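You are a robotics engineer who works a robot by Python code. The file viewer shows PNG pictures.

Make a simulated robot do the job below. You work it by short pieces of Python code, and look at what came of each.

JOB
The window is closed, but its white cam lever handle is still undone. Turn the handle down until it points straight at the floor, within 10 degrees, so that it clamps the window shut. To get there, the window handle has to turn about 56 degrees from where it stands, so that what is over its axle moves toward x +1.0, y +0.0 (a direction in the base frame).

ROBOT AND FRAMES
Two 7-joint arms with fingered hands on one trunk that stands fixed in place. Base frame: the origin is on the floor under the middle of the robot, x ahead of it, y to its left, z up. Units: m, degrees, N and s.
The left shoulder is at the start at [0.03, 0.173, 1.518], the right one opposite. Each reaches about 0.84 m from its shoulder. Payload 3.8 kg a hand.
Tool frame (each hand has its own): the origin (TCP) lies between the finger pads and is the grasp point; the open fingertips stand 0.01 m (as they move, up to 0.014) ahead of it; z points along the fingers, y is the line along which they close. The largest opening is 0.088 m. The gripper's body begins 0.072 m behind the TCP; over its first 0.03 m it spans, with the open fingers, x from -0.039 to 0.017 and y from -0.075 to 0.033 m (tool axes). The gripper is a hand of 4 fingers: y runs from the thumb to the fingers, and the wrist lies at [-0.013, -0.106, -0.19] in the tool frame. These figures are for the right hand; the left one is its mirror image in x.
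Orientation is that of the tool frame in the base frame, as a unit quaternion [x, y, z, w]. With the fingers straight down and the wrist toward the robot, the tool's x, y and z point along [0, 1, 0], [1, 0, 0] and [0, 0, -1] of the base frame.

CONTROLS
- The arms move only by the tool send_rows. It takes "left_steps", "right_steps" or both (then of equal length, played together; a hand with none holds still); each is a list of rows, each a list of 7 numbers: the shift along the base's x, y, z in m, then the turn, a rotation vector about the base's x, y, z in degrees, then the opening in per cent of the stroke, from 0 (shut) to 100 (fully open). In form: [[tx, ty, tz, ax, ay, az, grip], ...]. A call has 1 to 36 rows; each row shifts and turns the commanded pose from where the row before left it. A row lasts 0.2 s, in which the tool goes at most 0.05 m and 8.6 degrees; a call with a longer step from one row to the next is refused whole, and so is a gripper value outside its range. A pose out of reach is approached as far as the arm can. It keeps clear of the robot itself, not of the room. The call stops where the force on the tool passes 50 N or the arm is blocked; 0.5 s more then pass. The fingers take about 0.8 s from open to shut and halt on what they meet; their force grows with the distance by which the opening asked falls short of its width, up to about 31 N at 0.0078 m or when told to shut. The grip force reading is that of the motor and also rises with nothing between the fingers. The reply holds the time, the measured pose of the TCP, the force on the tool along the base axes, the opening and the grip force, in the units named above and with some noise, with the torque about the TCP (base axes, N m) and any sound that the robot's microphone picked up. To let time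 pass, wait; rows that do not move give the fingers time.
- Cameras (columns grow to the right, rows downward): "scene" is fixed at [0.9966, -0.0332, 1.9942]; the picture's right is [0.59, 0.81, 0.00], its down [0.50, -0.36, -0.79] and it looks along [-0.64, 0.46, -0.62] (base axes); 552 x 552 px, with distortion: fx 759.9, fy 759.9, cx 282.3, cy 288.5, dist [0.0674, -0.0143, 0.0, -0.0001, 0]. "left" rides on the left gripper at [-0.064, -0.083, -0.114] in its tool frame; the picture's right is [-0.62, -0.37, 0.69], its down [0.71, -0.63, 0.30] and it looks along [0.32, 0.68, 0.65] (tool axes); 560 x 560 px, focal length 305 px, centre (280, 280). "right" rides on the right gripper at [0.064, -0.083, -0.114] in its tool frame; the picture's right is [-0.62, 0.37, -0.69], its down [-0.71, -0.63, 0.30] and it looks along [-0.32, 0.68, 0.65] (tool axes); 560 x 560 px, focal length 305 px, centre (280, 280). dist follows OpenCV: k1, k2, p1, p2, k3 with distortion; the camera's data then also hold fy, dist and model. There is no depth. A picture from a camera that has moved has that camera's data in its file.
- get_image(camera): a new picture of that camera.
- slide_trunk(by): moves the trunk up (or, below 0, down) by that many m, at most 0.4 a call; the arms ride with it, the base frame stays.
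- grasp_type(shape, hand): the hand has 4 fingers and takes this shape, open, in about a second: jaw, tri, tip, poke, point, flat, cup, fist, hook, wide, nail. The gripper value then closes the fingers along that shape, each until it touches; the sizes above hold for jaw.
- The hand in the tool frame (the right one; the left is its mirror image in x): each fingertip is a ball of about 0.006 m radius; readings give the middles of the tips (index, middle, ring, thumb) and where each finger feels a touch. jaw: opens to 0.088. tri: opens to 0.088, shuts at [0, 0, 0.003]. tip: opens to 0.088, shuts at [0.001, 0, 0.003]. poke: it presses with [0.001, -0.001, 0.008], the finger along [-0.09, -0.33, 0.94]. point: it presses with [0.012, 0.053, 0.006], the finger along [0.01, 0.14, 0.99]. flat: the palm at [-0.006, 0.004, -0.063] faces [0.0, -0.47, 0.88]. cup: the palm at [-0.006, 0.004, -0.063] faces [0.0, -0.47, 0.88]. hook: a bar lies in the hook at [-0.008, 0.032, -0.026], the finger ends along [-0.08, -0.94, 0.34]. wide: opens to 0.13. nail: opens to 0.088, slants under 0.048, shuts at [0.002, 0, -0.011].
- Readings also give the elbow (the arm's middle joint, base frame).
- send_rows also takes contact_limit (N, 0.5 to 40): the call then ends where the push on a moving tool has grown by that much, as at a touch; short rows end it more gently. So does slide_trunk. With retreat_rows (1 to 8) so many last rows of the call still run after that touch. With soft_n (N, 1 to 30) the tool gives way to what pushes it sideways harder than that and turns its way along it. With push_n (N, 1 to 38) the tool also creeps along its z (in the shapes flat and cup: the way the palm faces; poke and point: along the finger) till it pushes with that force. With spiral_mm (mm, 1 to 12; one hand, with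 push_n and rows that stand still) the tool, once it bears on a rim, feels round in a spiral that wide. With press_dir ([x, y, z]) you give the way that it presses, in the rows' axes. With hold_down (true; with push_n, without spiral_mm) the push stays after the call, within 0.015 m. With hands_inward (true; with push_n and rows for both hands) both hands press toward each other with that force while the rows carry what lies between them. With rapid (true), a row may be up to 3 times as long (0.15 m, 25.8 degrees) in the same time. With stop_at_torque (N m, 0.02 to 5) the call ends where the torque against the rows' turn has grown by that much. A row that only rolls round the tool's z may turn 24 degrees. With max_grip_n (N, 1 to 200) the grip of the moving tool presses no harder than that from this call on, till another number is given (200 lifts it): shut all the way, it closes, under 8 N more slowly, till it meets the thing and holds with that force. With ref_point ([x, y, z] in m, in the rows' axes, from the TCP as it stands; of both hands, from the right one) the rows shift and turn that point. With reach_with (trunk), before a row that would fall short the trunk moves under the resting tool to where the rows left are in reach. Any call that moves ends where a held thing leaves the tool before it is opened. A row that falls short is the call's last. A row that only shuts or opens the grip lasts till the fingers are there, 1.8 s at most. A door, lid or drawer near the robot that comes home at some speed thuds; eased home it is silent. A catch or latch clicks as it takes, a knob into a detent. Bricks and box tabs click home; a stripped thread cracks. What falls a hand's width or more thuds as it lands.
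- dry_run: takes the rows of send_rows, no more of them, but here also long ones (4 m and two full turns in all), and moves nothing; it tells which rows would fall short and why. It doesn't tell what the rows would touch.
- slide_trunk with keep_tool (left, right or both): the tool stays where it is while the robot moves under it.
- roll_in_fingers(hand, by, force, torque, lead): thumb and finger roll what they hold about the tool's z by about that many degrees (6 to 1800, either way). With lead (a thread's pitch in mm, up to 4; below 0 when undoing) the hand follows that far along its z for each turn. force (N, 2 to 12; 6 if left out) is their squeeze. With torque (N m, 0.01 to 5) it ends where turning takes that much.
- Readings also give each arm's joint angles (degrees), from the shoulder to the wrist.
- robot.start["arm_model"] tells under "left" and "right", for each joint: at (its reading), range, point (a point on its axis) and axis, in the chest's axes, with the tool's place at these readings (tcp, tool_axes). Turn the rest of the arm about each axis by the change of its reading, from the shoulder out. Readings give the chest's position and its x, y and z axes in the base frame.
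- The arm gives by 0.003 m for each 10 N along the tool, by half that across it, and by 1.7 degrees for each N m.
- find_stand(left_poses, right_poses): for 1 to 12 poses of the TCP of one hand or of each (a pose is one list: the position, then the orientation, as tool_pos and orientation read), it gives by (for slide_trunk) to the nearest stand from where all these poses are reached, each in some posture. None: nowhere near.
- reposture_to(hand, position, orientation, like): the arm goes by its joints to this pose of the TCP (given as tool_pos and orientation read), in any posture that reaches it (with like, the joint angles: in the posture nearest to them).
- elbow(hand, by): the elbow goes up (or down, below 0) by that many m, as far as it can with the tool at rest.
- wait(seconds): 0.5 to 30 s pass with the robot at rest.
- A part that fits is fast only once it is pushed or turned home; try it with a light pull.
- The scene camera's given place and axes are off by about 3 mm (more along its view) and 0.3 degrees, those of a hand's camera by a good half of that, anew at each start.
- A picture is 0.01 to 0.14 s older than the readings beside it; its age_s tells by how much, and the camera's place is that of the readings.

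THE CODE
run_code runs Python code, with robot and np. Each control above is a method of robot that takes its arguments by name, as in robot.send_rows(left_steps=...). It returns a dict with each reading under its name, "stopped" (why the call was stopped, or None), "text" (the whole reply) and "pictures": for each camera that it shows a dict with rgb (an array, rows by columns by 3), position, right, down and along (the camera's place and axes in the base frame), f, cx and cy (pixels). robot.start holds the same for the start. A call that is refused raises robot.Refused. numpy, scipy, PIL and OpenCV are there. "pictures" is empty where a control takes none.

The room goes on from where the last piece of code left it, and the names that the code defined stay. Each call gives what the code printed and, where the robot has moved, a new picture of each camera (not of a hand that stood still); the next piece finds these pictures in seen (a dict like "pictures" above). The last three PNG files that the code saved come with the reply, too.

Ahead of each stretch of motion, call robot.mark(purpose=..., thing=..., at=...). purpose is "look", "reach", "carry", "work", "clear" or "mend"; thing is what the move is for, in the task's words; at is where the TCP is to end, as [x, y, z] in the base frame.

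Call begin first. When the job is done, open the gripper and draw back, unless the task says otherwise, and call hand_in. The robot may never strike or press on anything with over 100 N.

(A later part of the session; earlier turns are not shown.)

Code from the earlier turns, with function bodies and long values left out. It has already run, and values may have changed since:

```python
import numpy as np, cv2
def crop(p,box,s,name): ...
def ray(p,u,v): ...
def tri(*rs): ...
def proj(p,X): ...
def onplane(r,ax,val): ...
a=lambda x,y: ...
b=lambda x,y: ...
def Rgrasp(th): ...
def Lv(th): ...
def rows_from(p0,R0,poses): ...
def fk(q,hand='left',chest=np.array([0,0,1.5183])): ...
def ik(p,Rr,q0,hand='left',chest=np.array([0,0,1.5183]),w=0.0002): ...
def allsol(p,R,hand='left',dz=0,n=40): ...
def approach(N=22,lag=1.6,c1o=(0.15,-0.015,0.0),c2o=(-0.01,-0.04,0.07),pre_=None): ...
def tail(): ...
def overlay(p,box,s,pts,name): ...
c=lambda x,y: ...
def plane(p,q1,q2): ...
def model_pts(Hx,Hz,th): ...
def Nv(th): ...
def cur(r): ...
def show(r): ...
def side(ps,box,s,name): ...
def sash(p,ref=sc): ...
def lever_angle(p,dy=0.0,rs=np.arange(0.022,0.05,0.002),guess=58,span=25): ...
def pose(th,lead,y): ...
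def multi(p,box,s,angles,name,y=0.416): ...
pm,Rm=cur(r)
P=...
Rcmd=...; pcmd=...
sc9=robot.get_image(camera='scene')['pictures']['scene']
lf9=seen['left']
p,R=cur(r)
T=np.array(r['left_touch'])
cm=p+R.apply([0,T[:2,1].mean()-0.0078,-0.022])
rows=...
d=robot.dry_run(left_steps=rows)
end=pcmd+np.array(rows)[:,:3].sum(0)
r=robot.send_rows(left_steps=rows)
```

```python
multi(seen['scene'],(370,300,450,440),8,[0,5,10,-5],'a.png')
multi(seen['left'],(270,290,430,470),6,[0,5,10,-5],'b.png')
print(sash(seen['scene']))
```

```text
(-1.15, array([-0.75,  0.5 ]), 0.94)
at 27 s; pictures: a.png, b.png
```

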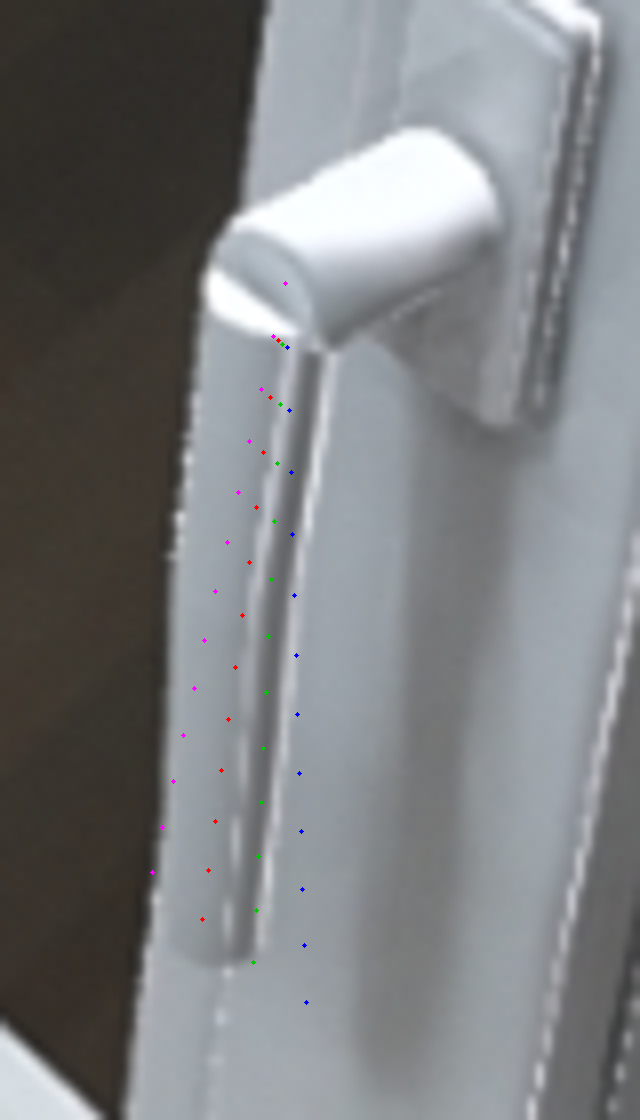

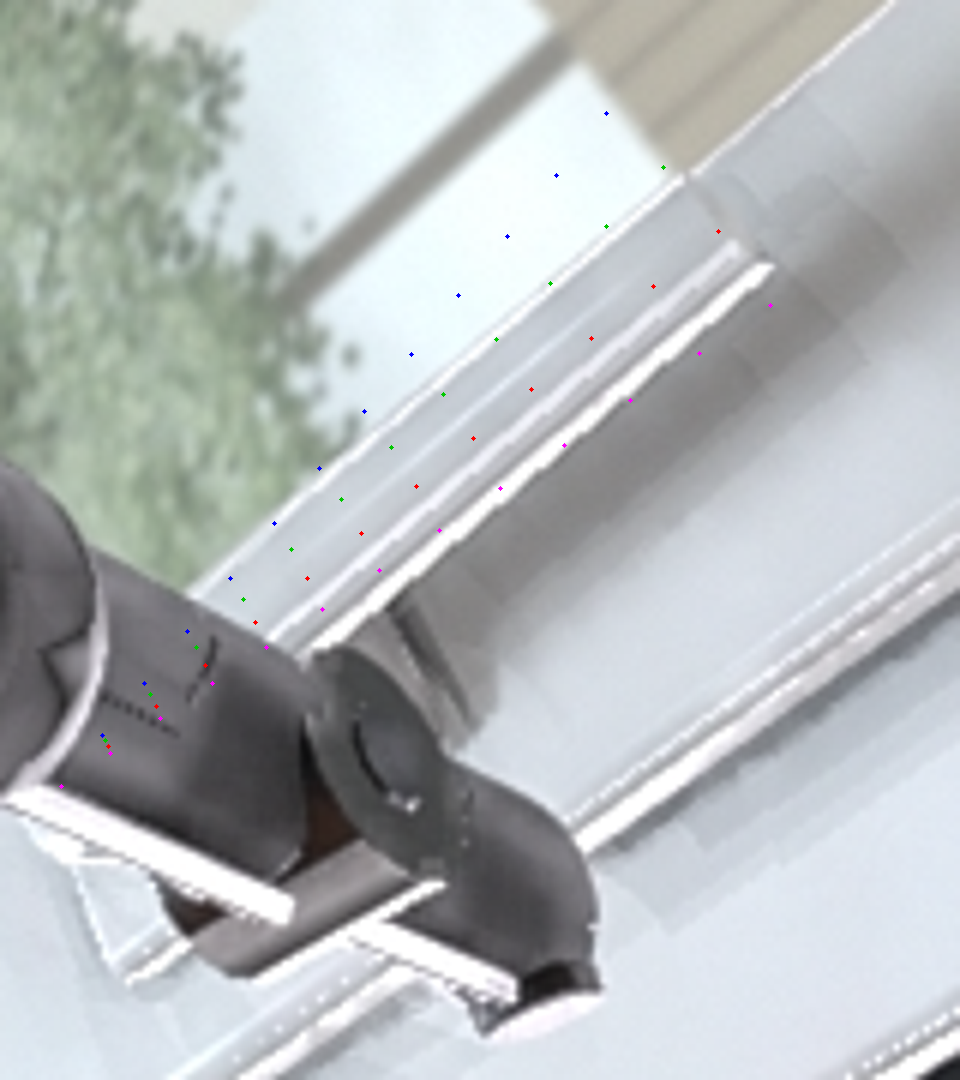

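Request:
hand_in()

```text
Handed in.
```

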